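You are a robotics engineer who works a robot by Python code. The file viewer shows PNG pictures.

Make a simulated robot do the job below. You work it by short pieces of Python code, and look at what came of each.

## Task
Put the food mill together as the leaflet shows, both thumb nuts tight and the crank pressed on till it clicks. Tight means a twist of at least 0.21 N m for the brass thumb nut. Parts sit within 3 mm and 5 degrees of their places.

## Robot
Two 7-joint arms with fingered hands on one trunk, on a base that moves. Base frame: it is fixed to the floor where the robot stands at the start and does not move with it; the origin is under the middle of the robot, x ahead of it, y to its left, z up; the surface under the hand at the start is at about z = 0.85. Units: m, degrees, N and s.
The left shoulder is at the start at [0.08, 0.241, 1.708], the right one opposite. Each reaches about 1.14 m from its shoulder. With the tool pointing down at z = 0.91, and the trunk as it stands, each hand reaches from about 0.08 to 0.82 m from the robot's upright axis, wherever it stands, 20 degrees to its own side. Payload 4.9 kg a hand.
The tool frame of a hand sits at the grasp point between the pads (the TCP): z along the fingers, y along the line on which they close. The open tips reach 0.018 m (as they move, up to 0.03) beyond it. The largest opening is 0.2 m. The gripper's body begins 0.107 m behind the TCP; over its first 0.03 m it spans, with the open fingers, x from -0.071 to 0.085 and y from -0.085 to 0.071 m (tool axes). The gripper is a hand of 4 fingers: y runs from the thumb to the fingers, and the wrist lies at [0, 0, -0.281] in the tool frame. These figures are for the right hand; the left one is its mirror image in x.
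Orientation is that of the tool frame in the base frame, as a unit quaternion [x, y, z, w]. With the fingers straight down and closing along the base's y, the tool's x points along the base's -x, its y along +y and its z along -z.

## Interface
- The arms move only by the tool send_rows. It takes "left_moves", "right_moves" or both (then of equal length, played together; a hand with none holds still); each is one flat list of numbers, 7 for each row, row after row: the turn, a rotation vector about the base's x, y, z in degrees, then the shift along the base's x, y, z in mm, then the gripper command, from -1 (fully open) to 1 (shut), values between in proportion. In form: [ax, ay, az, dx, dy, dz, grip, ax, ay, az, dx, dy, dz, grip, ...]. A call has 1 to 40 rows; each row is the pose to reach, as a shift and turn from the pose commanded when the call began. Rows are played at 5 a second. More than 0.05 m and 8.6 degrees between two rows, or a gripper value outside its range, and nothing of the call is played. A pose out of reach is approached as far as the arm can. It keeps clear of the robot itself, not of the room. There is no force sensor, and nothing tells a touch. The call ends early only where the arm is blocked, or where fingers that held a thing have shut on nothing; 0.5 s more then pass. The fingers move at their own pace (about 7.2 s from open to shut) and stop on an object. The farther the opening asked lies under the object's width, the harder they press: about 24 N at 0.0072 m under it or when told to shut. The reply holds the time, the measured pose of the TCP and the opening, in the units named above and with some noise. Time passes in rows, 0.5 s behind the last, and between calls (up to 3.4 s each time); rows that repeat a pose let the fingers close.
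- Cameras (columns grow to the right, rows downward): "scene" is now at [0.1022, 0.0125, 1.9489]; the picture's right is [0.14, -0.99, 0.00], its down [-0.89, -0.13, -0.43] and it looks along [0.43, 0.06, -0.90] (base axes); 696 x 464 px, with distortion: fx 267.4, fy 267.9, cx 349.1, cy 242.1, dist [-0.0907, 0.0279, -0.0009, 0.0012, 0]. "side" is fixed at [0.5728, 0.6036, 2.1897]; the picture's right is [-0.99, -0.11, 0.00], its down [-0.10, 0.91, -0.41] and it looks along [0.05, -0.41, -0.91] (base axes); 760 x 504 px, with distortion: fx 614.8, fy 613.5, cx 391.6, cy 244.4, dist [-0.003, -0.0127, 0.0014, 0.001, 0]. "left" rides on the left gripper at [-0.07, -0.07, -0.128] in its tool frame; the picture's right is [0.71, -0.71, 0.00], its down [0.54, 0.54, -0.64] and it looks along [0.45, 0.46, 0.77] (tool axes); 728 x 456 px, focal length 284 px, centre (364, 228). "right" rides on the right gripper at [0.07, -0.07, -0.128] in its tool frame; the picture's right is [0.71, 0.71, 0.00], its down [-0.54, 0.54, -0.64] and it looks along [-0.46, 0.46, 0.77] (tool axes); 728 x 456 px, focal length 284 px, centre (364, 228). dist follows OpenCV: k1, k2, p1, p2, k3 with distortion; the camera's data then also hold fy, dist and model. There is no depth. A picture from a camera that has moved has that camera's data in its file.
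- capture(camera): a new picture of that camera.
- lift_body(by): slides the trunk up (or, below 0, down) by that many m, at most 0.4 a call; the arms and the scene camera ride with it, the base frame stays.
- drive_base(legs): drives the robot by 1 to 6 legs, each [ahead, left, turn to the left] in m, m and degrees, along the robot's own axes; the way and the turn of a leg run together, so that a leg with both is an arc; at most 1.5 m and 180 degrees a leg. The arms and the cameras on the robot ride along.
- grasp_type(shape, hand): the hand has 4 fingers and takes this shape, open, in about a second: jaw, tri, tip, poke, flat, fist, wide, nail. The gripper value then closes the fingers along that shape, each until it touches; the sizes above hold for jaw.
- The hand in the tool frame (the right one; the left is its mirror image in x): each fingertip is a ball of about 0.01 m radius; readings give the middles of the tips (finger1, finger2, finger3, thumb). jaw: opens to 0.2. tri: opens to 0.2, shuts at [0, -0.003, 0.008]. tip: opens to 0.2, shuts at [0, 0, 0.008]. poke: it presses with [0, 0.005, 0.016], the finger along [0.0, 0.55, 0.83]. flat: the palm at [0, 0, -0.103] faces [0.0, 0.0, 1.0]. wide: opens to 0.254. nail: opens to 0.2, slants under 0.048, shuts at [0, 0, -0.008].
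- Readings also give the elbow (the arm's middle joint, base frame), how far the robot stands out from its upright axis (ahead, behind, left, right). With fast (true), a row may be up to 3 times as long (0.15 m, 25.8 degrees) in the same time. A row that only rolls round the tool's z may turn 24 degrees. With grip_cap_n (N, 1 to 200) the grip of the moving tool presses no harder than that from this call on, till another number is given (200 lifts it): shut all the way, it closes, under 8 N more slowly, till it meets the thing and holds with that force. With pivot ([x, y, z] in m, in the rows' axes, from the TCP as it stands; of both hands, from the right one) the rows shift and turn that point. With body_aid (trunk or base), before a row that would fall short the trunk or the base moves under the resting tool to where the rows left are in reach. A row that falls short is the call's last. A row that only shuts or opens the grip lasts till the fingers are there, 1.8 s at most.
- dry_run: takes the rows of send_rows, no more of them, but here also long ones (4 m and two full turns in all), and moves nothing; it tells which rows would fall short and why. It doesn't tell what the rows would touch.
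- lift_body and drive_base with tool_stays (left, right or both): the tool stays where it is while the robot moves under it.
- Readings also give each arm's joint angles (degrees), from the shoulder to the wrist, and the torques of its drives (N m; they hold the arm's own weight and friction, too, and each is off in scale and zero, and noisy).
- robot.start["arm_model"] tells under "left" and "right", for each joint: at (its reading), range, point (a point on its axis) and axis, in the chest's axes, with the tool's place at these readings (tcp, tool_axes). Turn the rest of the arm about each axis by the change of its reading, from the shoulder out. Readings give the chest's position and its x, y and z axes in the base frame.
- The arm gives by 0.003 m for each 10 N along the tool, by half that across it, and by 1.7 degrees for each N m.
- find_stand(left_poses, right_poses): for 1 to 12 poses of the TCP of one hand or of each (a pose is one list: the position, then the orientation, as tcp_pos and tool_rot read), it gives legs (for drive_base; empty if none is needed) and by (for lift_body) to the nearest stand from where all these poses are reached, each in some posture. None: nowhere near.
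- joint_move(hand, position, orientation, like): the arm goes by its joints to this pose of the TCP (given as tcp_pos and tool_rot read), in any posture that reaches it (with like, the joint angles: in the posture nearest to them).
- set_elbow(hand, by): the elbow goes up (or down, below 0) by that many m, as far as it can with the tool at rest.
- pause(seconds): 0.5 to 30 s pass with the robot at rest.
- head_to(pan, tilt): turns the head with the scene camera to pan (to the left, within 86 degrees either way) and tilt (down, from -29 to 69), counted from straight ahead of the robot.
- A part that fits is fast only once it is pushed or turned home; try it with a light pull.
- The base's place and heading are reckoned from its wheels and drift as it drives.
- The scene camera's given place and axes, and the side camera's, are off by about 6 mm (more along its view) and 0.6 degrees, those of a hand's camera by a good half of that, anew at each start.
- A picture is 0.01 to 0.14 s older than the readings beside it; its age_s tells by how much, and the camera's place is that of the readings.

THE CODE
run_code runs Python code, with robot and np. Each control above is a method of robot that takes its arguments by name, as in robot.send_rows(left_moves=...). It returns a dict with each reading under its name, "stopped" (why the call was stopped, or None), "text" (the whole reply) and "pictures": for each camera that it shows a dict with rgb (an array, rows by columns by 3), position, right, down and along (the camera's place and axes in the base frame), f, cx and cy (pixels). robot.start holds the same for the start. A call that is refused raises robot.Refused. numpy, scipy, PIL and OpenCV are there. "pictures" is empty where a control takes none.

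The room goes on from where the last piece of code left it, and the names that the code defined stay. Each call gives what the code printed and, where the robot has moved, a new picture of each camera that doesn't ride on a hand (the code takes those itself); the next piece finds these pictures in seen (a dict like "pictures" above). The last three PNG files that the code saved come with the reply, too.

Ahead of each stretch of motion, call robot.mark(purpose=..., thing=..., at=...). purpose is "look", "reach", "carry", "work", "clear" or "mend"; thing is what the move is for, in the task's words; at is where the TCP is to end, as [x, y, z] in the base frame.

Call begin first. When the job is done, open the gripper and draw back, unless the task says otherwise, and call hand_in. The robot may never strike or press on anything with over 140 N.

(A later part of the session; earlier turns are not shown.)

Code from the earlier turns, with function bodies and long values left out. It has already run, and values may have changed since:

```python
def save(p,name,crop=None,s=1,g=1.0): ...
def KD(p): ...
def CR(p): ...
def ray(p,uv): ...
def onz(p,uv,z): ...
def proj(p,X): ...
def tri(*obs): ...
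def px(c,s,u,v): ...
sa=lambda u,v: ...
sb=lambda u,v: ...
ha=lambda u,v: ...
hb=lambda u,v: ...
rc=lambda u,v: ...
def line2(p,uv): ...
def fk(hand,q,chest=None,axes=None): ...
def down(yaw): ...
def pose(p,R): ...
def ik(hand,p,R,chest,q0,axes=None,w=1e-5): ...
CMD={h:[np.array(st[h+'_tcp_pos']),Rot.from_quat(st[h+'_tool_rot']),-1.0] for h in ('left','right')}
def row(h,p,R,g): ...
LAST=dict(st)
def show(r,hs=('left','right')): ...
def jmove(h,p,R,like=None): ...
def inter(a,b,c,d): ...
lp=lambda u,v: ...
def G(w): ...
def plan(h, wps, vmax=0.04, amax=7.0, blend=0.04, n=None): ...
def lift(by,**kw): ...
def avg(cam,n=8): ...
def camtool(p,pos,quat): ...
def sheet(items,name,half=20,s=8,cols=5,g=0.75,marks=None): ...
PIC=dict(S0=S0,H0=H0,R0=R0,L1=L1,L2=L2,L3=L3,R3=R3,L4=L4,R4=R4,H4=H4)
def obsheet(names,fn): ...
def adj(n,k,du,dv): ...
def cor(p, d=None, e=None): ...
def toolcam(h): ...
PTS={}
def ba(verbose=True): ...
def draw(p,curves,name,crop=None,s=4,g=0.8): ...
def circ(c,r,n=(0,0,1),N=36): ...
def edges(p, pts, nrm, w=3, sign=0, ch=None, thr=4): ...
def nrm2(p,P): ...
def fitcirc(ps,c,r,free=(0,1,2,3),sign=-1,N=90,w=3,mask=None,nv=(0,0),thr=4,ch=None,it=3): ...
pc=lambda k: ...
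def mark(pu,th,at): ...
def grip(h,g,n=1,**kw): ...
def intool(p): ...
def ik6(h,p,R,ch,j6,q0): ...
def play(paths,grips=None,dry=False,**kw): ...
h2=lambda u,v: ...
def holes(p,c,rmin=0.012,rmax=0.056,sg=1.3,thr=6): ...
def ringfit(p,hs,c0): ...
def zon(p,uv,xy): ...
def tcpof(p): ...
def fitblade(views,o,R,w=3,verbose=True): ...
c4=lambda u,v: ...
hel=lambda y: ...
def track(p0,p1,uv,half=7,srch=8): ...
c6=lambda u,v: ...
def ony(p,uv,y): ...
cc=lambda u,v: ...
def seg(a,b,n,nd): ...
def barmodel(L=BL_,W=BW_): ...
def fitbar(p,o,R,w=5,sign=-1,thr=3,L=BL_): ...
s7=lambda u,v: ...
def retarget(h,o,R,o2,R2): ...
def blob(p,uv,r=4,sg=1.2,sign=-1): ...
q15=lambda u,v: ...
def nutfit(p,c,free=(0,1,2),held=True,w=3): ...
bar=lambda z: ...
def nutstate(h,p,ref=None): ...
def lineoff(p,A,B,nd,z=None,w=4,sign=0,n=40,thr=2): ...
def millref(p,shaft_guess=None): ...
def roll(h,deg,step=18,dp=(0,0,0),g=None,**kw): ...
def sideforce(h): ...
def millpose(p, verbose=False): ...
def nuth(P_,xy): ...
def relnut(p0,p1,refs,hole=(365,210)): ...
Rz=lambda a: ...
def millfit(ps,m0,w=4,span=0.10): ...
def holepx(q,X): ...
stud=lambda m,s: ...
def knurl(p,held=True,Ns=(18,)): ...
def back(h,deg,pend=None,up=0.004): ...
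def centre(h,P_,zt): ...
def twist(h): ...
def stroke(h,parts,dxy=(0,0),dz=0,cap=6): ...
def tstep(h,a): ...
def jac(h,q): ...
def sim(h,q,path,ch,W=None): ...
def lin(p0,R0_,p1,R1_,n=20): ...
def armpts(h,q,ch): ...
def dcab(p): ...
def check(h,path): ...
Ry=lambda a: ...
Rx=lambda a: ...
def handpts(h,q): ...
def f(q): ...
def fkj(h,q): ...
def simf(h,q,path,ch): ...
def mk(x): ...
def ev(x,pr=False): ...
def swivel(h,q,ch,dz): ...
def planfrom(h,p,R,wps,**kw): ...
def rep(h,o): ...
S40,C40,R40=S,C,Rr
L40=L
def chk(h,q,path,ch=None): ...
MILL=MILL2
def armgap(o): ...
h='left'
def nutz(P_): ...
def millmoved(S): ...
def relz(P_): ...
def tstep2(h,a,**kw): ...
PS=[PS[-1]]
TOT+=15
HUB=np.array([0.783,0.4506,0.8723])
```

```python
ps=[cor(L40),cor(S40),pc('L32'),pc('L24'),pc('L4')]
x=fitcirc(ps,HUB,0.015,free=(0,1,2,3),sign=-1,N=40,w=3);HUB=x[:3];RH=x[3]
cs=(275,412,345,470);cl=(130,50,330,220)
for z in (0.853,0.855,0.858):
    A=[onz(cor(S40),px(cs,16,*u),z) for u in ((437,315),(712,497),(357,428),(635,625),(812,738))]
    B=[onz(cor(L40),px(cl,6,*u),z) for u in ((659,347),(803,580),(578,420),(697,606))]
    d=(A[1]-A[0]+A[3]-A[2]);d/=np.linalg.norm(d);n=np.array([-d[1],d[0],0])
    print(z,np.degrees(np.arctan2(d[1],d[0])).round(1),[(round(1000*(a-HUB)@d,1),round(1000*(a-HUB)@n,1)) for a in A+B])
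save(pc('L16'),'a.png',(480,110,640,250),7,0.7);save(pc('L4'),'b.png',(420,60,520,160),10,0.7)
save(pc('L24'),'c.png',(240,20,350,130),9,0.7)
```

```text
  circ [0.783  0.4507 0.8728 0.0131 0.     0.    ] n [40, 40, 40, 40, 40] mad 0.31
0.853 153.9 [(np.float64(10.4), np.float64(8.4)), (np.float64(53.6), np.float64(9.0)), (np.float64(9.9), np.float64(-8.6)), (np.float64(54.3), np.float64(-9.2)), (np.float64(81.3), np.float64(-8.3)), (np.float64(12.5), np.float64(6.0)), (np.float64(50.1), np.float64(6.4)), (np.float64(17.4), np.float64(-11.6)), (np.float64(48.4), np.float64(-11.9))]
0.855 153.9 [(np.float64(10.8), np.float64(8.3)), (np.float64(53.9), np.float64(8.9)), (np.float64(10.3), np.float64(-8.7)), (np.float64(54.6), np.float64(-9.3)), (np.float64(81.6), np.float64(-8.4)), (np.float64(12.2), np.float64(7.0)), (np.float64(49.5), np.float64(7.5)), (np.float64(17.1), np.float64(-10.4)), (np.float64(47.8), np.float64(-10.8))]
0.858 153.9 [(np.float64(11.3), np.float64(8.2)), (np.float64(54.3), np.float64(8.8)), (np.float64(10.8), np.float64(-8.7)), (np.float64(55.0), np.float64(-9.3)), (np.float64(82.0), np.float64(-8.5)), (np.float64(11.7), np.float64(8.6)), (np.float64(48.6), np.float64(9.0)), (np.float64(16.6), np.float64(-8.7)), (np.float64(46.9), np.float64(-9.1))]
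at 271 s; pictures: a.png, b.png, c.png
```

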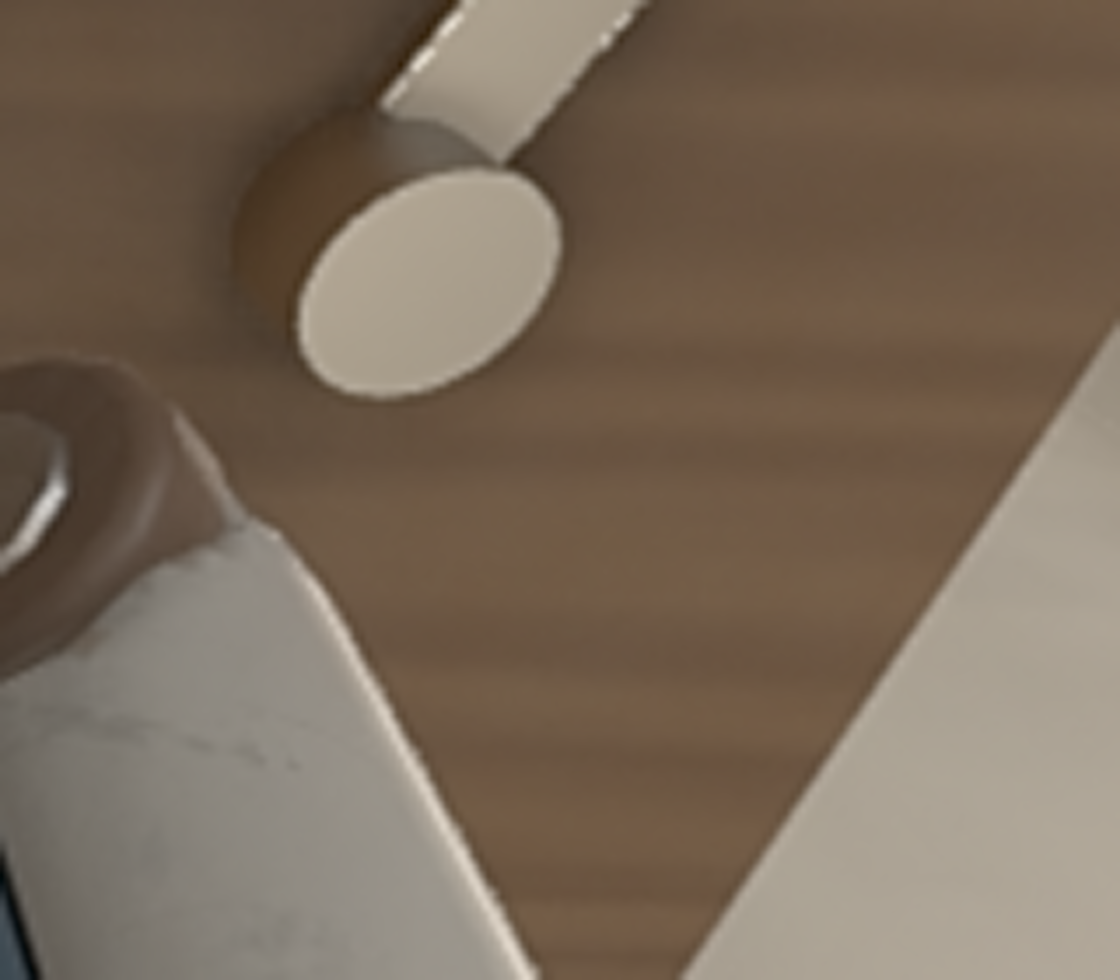

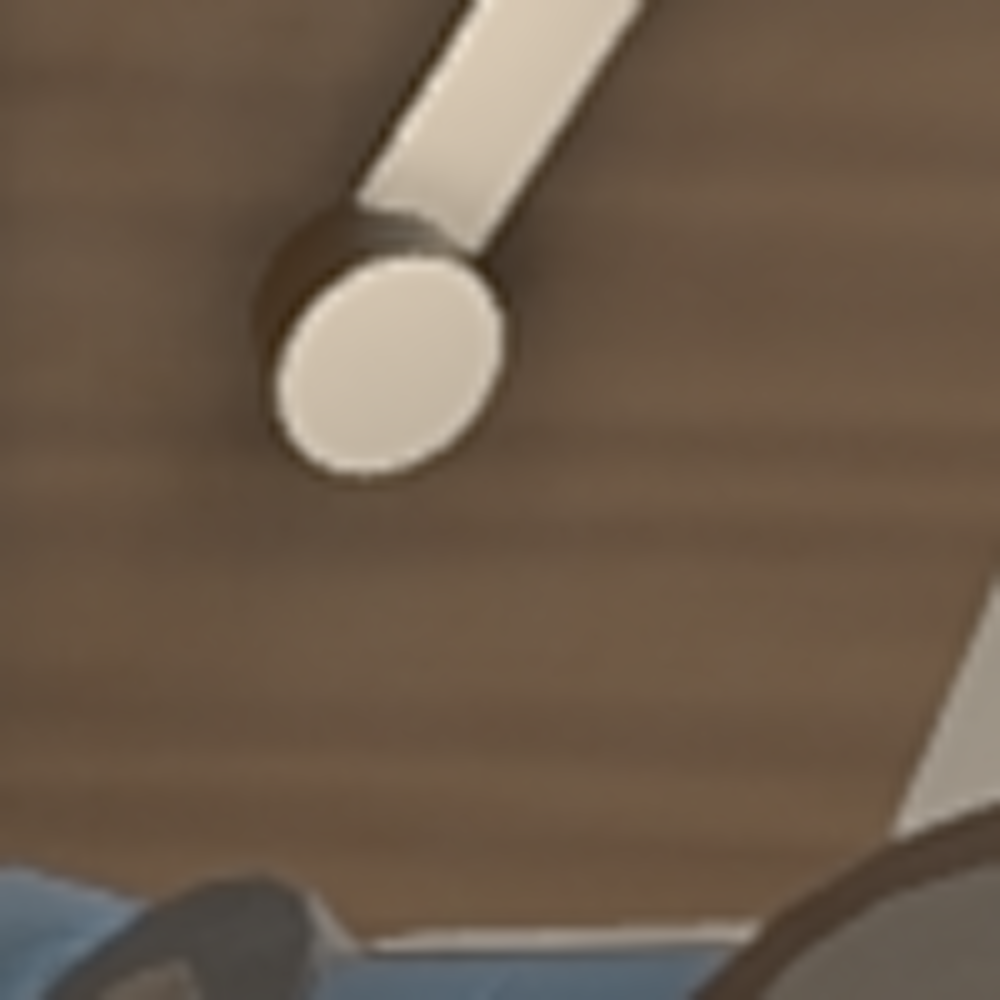

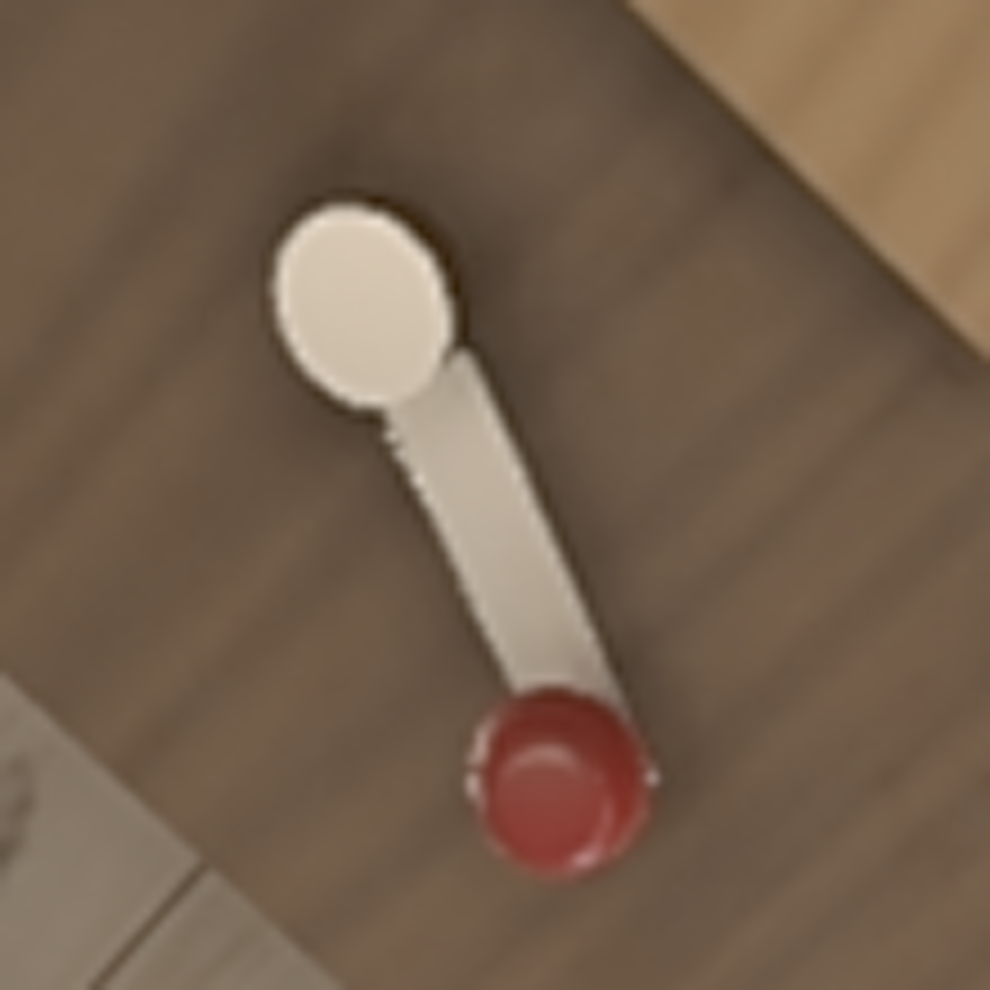

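```python
p0,R0=CMD[h][0].copy(),CMD[h][1]
def yawof(R): v=(R*down(0).inv()).as_rotvec(degrees=True);return v[2]
print(yawof(R0),LAST['chest position'])
AD=153.9
pc_=np.array([HUB[0]+0.0005,HUB[1]-0.0005,0.8757])
for yp in (AD+45-90-360,AD+45-360):
    y0=-315;f=lambda u:down(y0+(yp-y0)*u)
    path=[(p0,R0)]+plan(h,[(p0+[0,0,0.04],R0),((0.562,-0.30,1.072),f(0.05)),((0.57,-0.11,1.08),f(0.35)),((0.675,0.06,1.07),f(0.7)),((0.775,0.42,0.96),f(1)),((pc_[0],pc_[1],0.915),f(1)),(pc_,f(1))])
    o=check(h,path);print('gap',armgap(o))
    if yp<-200: PATH=path;YP=yp
    yq=yp+113.4;g=lambda u:down(yp+(yq-yp)*u)
    p2=planfrom(h,pc_,f(1),[(pc_+[0,0,0.06],g(0)),((0.75,0.36,1.03),g(0.2)),((0.68,0.06,1.09),g(0.6)),((0.585,-0.11,1.09),g(0.9)),((0.572,-0.236,1.085),g(1)),((0.572,-0.236,1.06),g(1))])
    o2=chk(h,o[-1][0],p2);print('gap',armgap(o2))
r=play({h:PATH},{h:G(0.042)},dry=True)
```

```text
44.999999999999964 [0.0077, -0.0029, 1.553]
left 33 rows; end [  38.   66. -108.   40.   87.  -61. -154.] elbow [0.42 0.45 1.36] margins [62. 43. 36. 38. 77. 39. 18.] cab 0.195 leaf(arm) 0.104 leaf(hand) 0.038 wall 0.071
gap 0.06
left 28 rows; end [ -4.  72. -96.  80.  74. -81.  38.] elbow [0.5  0.17 1.41] margins [59. 44. 37. 39. 77. 32. 18.] cab 0.308 leaf(arm) 0.107 leaf(hand) 0.048 wall 0.071
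gap 0.047
left 38 rows; end [  39.   64. -102.   40.   81.  -63.  -64.] elbow [0.42 0.45 1.35] margins [61. 45. 41. 38. 80. 38. 27.] cab 0.195 leaf(arm) 0.097 leaf(hand) 0.038 wall 0.071
gap 0.06
left 28 rows; end [ -4.  65. -87.  80.  65. -89. 125.] elbow [0.48 0.17 1.37] margins [58. 50. 43. 39. 83. 23. 47.] cab 0.264 leaf(arm) 0.099 leaf(hand) 0.048 wall 0.071
gap 0.047
33 rows: every row is in reach
left fingertips at the last pose, as now bent (base frame): [[0.776, 0.47, 0.867], [0.764, 0.442, 0.866], [0.792, 0.432, 0.867], [0.802, 0.457, 0.867]]
at 271 s; pictures: scene, side
```

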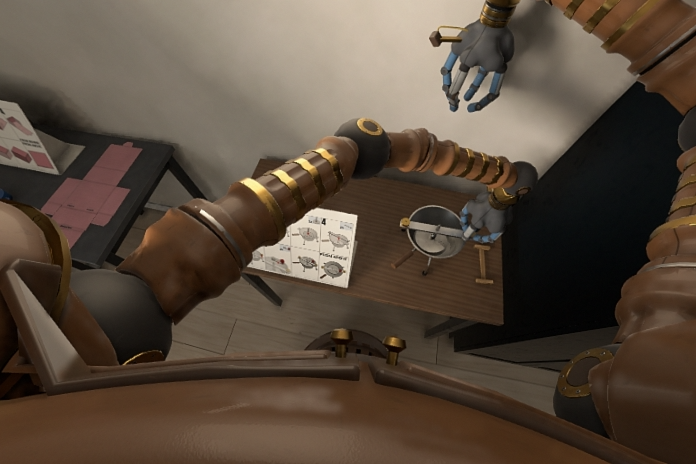

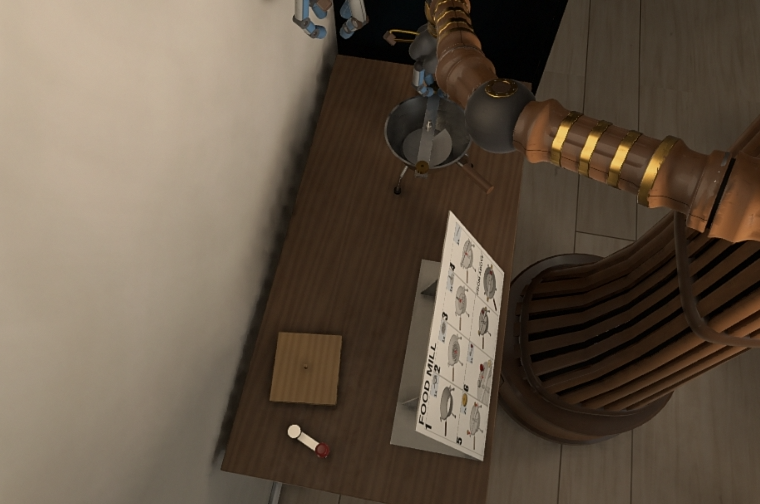

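```python
pu=np.array([0.5655,-0.335,1.068])
mark('clear','second thumb nut',pu)
r=play({h:[(p0,R0)]+plan(h,[(p0+[0,0,0.035],R0),(pu,R0)],vmax=0.025,blend=0.02)},{h:G(0.042)})
L46=avg(h,6);S=avg('side',4);millmoved(S)
f=lambda u:down(-315+(YP+315)*u)
path=plan(h,[((0.57,-0.11,1.08),f(0.35)),((0.675,0.06,1.07),f(0.7)),((0.775,0.42,0.96),f(1)),((pc_[0],pc_[1],0.925),f(1)),(pc_+[0,0,0.006],f(1))])+[(pc_+[0,0,0.002],f(1)),(pc_,f(1))]
o=check(h,path);print('gap',armgap(o));print(np.array([p for p,_ in path[-7:]]).round(4))
mark('reach','crank',pc_)
r=play({h:path});print(r['left_fingertips']);sideforce(h)
L=avg(h,6);L47=L;S47=avg('side',8);C47=avg('scene',8);R47=avg('right',8)
x=fitcirc([L],HUB,0.013,free=(0,1,3),sign=-1,N=40,w=4);tp,_=tcpof(L);print('hub - tcp',(1000*(x[:3]-tp)).round(1))
draw(L,[circ(x[:3],x[3],N=24)],'l.png',(200,100,530,330),4,0.8);save(L46,'l0.png',(200,100,530,330),4,0.7)
```

```text
t 273.5 stopped None chest [0.008, -0.0024, 1.5531] base [-0.001, -0.002, -0.2]
left tcp [0.5661, -0.3343, 1.0661] err mm [ 0.6  0.7 -1.9] rot err [-0.04  0.11 -0.08] w 0.0427
   q [-18.7, 78.8, -100.8, 64.3, 84.1, -75.4, -140.2] tq [0.49, 27.34, 15.82, 1.07, -0.01, -0.14, 0.27] elbow [0.4823, 0.0617, 1.4592]
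   stands out [0.833, 0.3, 0.336, 0.569]
   mill px shift: nut1 [-1.1 -0.4] foot [-0.8 -0.8] rim [-0.4 -0.1]
left 32 rows; end [  38.   66. -109.   41.   87.  -60. -154.] elbow [0.42 0.45 1.36] margins [62. 43. 36. 39. 77. 40. 18.] cab 0.212 leaf(arm) 0.105 leaf(hand) 0.039 wall 0.071
gap 0.058
[[0.7813 0.4425 0.9289]
 [0.783  0.4485 0.9093]
 [0.7834 0.4499 0.8941]
 [0.7835 0.4502 0.8848]
 [0.7835 0.4502 0.8817]
 [0.7835 0.4502 0.8777]
 [0.7835 0.4502 0.8757]]
t 280.7 stopped None chest [0.0094, -0.0001, 1.5536] base [-0.001, -0.002, -0.2]
left tcp [0.7829, 0.4523, 0.876] err mm [-0.6  2.1  0.3] rot err [ 0.    0.   -0.42] w 0.0427
   q [39.9, 66.7, -108.8, 44.5, 85.7, -60.2, -151.8] tq [1.88, 26.43, 10.65, 0.15, -0.07, -0.03, 0.22] elbow [0.4174, 0.4708, 1.3648]
   stands out [0.868, 0.3, 0.567, 0.566]
[[-0.0295, -0.0001, 0.0078], [0.001, 0.0303, 0.0078], [0.0314, -0.0001, 0.0075], [0.0006, -0.031, 0.0076]]
   hand pushes with [0.4 0.4] N; twist -0.04
  circ [0.7822 0.4516 0.8728 0.0131 0.     0.    ] n [40] mad 0.09
hub - tcp [-0.2 -0.5 -2.3]
at 281 s; pictures: scene, side, l.png, l0.png
```

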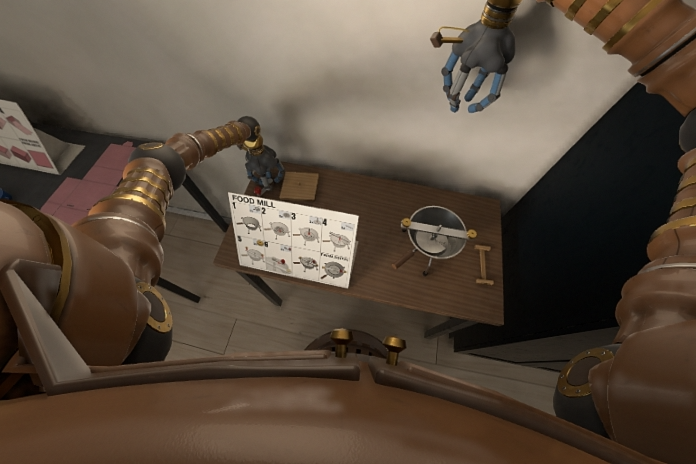

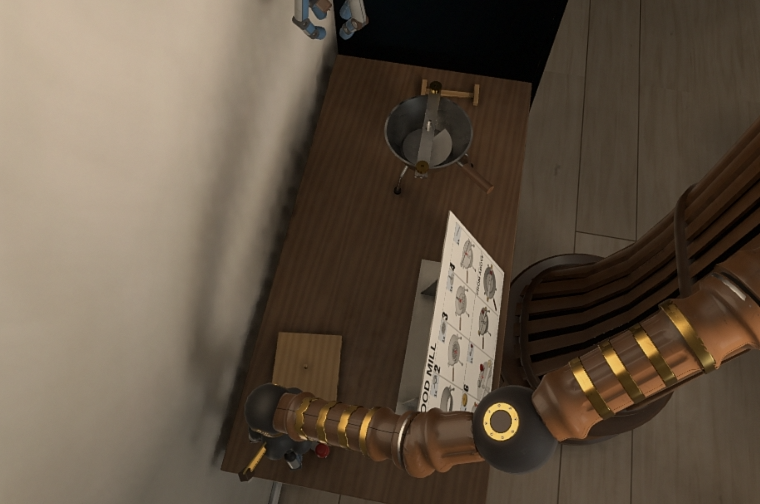

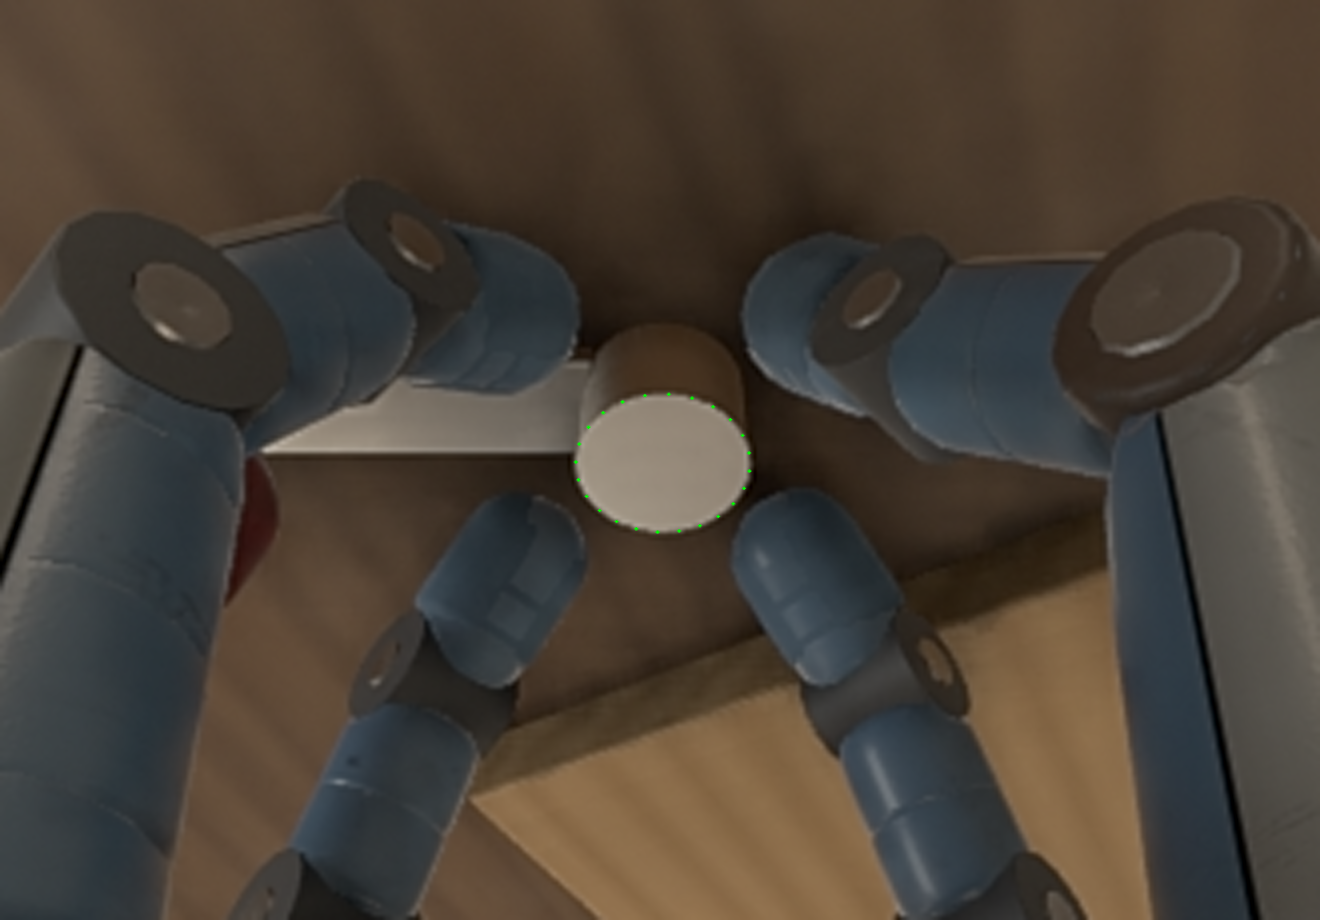

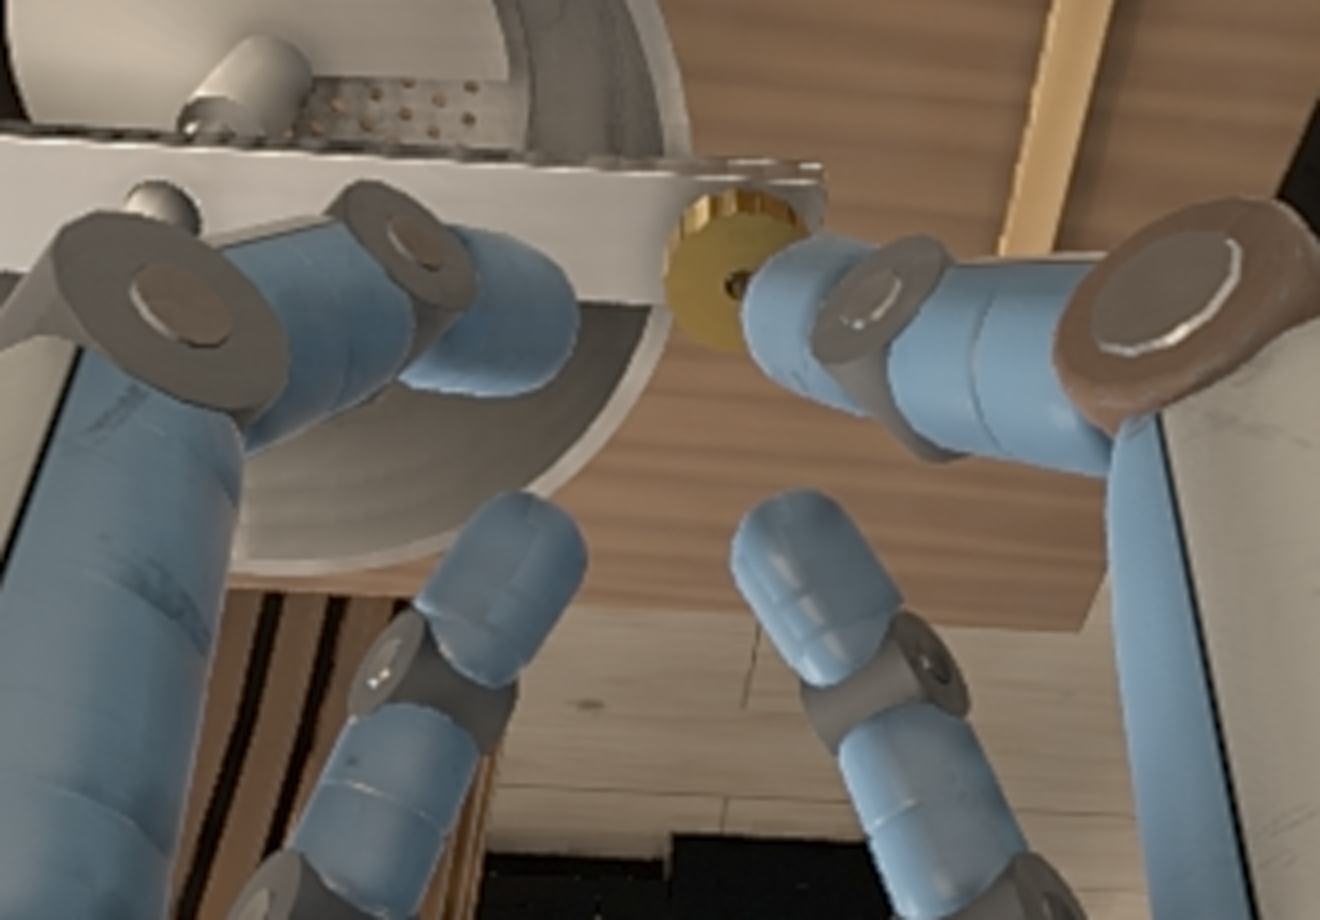

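```python
r=play({h:[(CMD[h][0],CMD[h][1])]*2},{h:1},grip_cap_n=18);print(r['left_fingertips']);sideforce(h)
L=avg(h,6);L48=L
def hubfit(P_,free=(0,1,2),c0=(0,0,0.0023)):
    t=intool(P_);return fitcirc([t],c0,0.0131,free=free,sign=0,N=48,w=3,mask=lambda j,P,uv:(np.abs(np.degrees(np.arctan2(P[:,1],P[:,0]))%90-45)<20))
def armdir(P_):
    t=intool(P_);d=np.array([-1,1,0])/2**.5;n=np.array([1,1,0])/2**.5
    Pp=np.array([d*s+n*0.0088+[0,0,0.0173] for s in np.linspace(0.03,0.052,16)]);uv,ok=edges(t,Pp,np.tile([0,1.],(16,1)),5,0)
    X=np.array([onz(t,u,0.0173) for u in uv[ok]]);k=np.polyfit(X@d,X@n,1);print('   arm edge: offset mm',(1000*(X@n).mean()).round(2),'slope deg',np.degrees(k[0]).round(2),ok.sum());return uv
for P_ in (L47,L48): hubfit(P_);hubfit(P_,(0,1));armdir(P_)
for ps in ([S47],[R47],[C47],[L46],[S47,R47,C47,L46]):
    m,cv=millfit(ps,MILL+[0.001,0,-0.6])
MILL=m
save(L,'l.png',(200,100,530,330),4,0.8)
draw(S47,[circ([*stud(m,-1),1.010],0.015,N=18),circ([*m[:2],1.025],0.004,N=8),circ([*stud(m,1),1.010],0.015,N=18)]+cv,'s.png',(375,75,485,185),9)
draw(R47,[circ([*m[:2],1.025],0.004,N=8),circ([*m[:2],0.9937],0.007,N=12)]+cv,'r.png',(205,45,275,115),12)
```

```text
t 282.3 stopped None chest [0.0095, -0.0, 1.5536] base [-0.001, -0.002, -0.2]
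left tcp [0.783, 0.4525, 0.8759] err mm [-0.5  2.3  0.2] rot err [ 0.    0.   -0.35] w 0.0215
   q [39.8, 66.7, -108.8, 44.4, 85.7, -60.3, -151.9] tq [1.32, 27.5, 11.76, 0.62, -0.02, -0.14, 0.26] elbow [0.4174, 0.4708, 1.3648]
   stands out [0.859, 0.3, 0.567, 0.566]
[[-0.0177, 0.0009, 0.0083], [0.0001, 0.0206, 0.0085], [0.0217, -0.0002, 0.0083], [0.001, -0.0187, 0.0064]]
   hand pushes with [-0.   0.2] N; twist 0.0
  circ [0.0005 0.0005 0.0025 0.0131 0.     0.    ] n [20] mad 0.11
  circ [0.0004 0.0004 0.0023 0.0131 0.     0.    ] n [20] mad 0.12
   arm edge: offset mm 9.43 slope deg 0.3 16
  circ [0.001  0.0009 0.0027 0.0131 0.     0.    ] n [20] mad 0.14
  circ [0.0008 0.0007 0.0023 0.0131 0.     0.    ] n [22] mad 0.1
   arm edge: offset mm 10.6 slope deg 13.57 10
mill [ 0.5721 -0.2375 -3.19  ] studs [[0.5784, -0.1254], [0.5659, -0.3497]] mad 0.1 237
mill [ 0.5706 -0.2376 -3.1812] studs [[0.5768, -0.1255], [0.5644, -0.3498]] mad 0.3 265
mill [ 0.5726 -0.2377 -2.731 ] studs [[0.578, -0.1255], [0.5673, -0.3499]] mad 0.29 177
mill [ 0.5703 -0.2365 -3.1826] studs [[0.5765, -0.1244], [0.5641, -0.3486]] mad 0.29 182
mill [ 0.5706 -0.2373 -3.1287] studs [[0.5767, -0.1252], [0.5645, -0.3494]] mad 0.4 876
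at 282 s; pictures: scene, side, l.png, s.png, r.png
```

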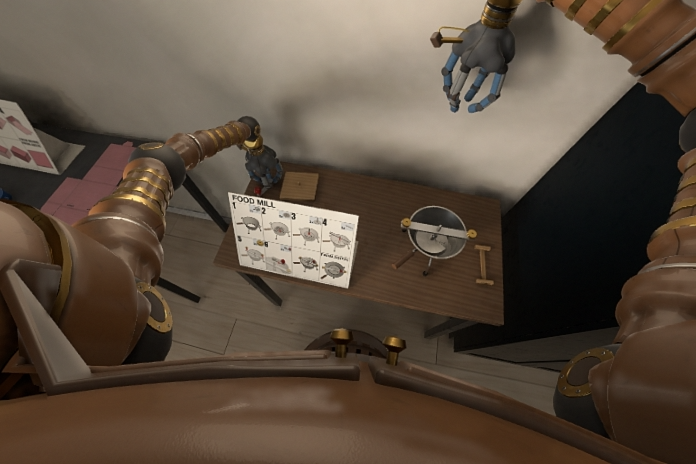

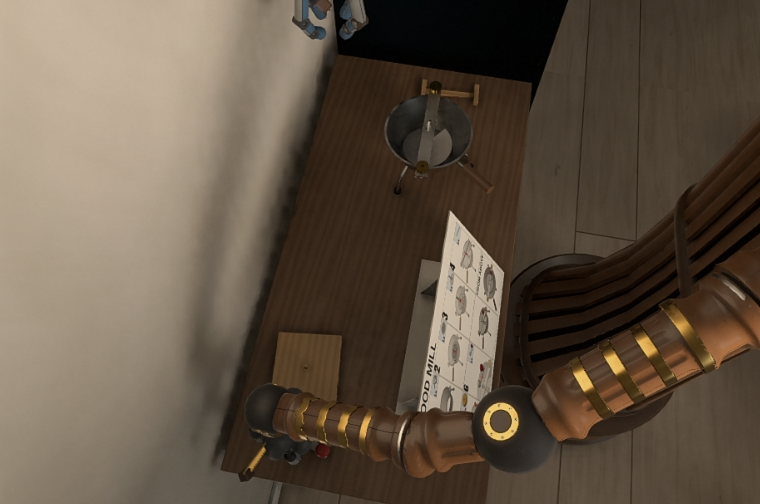

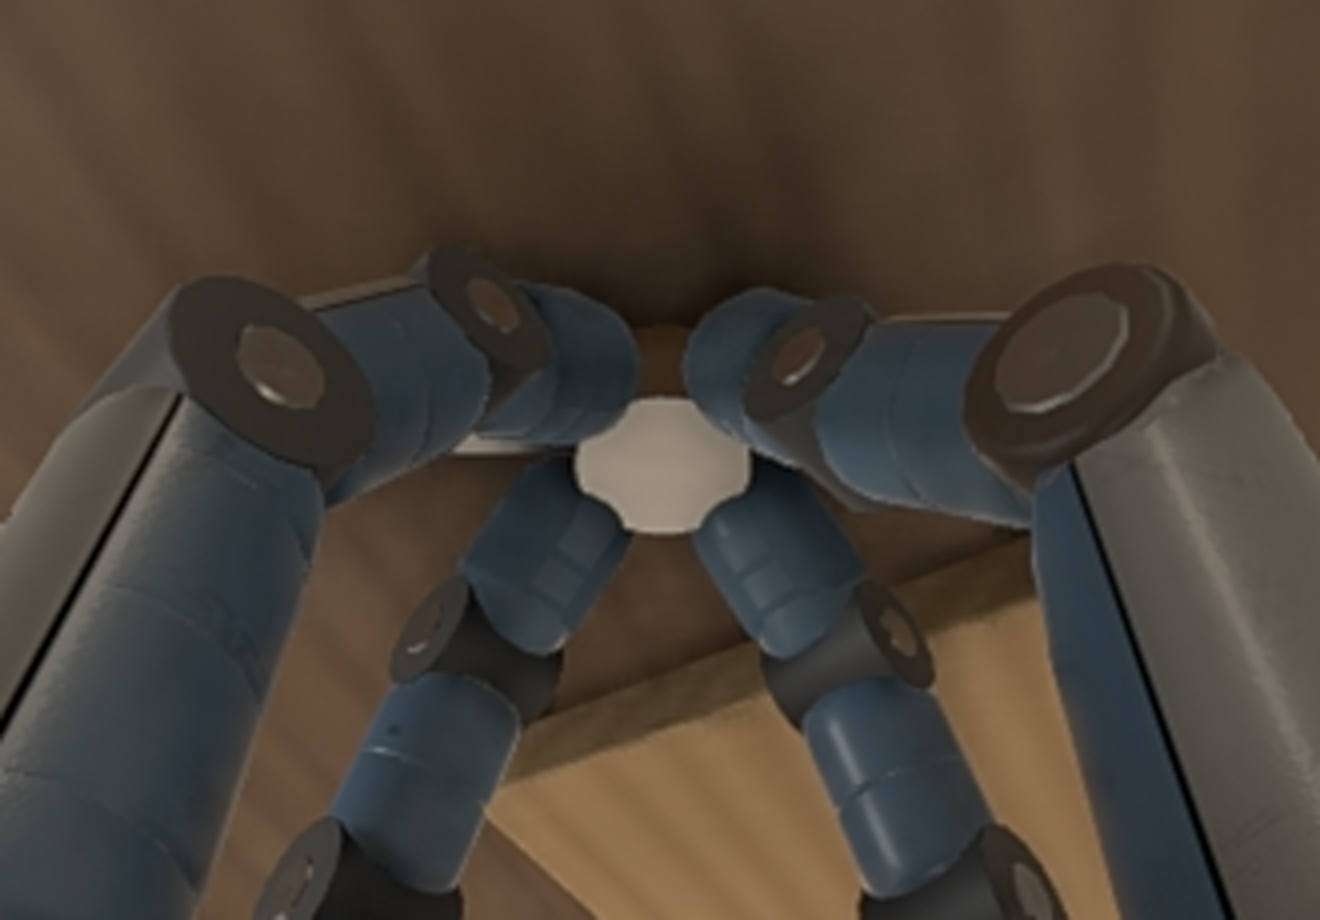

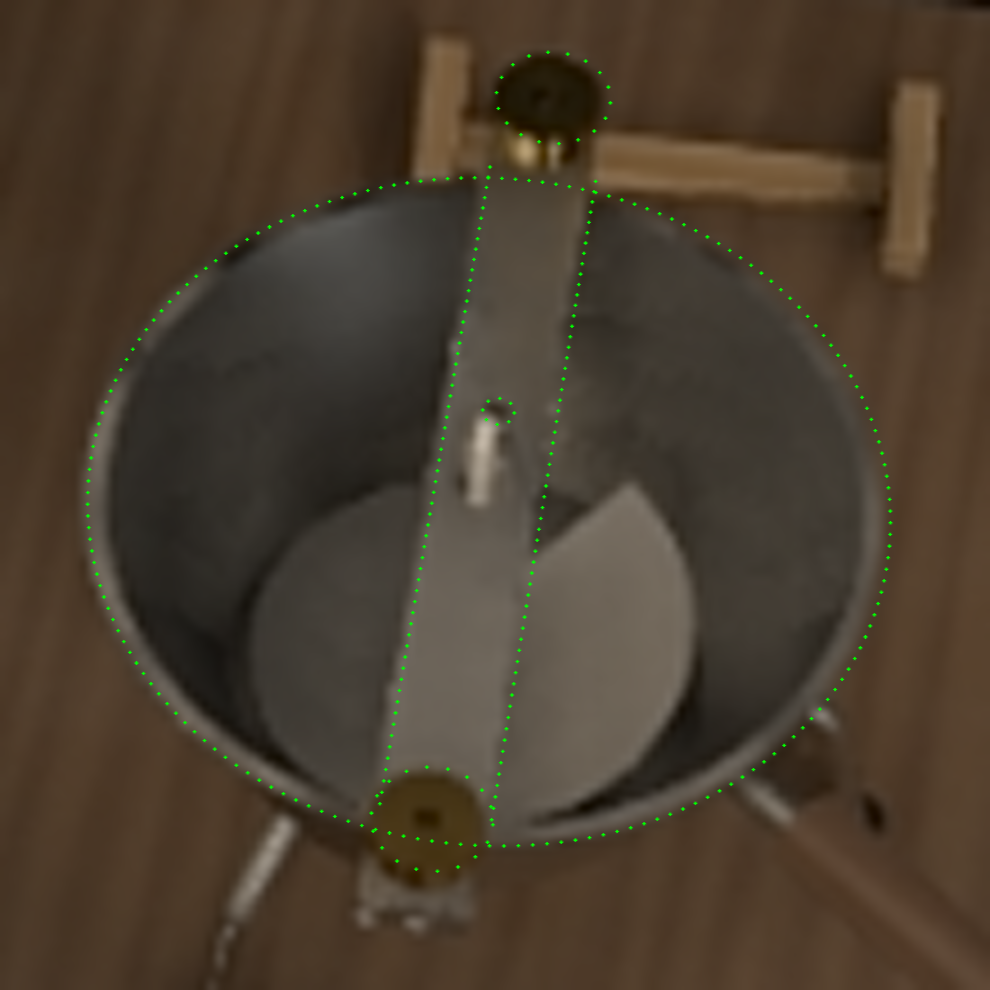

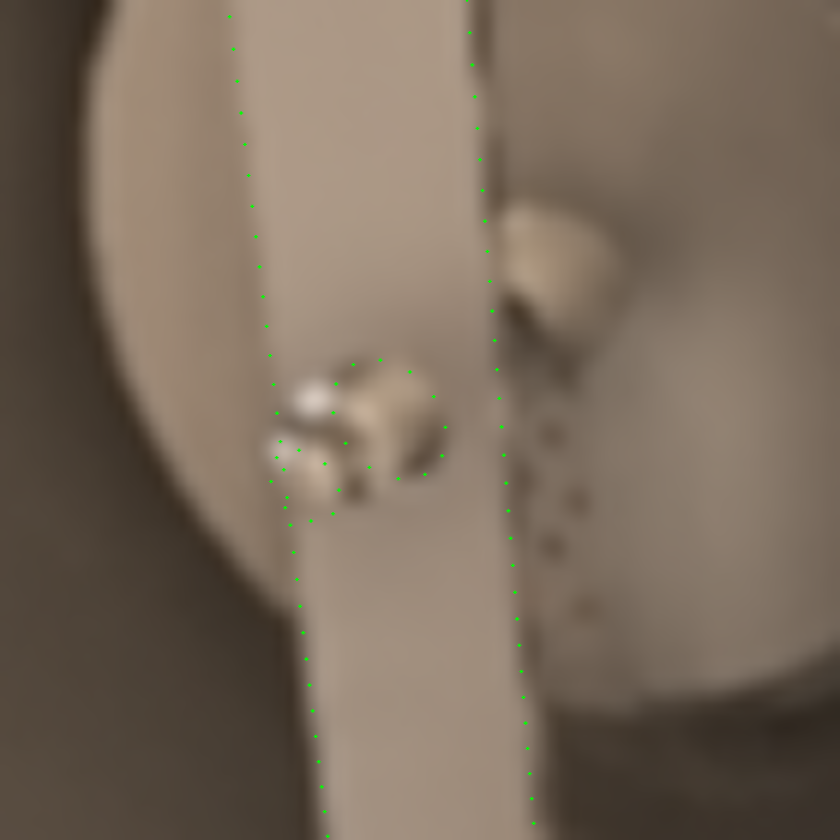

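```python
YQ=YP+112.95;g=lambda u:down(YP+(YQ-YP)*u)
ps_=np.array([0.5705,-0.2380,1.076])
path=plan(h,[(pc_+[0,0,0.06],g(0)),((0.75,0.36,1.03),g(0.2)),((0.672,0.06,1.09),g(0.6)),((0.572,-0.10,1.09),g(0.9)),((ps_[0],ps_[1]+0.01,1.083),g(1)),(ps_,g(1))])
o=check(h,path);print('gap',armgap(o))
mark('carry','crank',[ps_[0],ps_[1],1.04])
r=play({h:path});print(r['left_fingertips']);sideforce(h)
L=avg(h,8);L49=L;S49=avg('side',6);C49=avg('scene',8);R49=avg('right',8);hubfit(L);hubfit(L,(0,1))
save(L,'l.png',(265,130,465,300),6,0.7);save(C49,'c.png',(390,170,500,260),10,0.7);save(R49,'r.png',(120,0,340,200),5,0.7)
```

```text
left 28 rows; end [ -4.  72. -94.  81.  73. -83.  38.] elbow [0.5  0.17 1.42] margins [59. 44. 37. 40. 78. 31. 19.] cab 0.306 leaf(arm) 0.107 leaf(hand) 0.037 wall 0.071
gap 0.055
t 289.0 stopped None chest [0.0091, -0.0026, 1.5548] base [-0.001, -0.002, -0.2]
left tcp [0.569, -0.238, 1.0753] err mm [-1.5  0.  -0.7] rot err [ 0.03  0.26 -0.38] w 0.0212
   q [-4.1, 74.6, -96.5, 81.4, 75.4, -81.4, 39.0] tq [1.09, 23.76, 17.36, 4.62, 0.09, 0.0, 0.22] elbow [0.5065, 0.1688, 1.4265]
   stands out [0.833, 0.3, 0.322, 0.569]
[[-0.0177, 0.0009, 0.0083], [0.0001, 0.0206, 0.0085], [0.0209, -0.0016, 0.0076], [0.001, -0.0187, 0.0064]]
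   hand pushes with [-0.2 -0.4] N; twist -0.04
  circ [0.0008 0.001  0.0029 0.0131 0.     0.    ] n [20] mad 0.1
  circ [0.0005 0.0006 0.0023 0.0131 0.     0.    ] n [22] mad 0.13
at 289 s; pictures: scene, side, l.png, c.png, r.png
```

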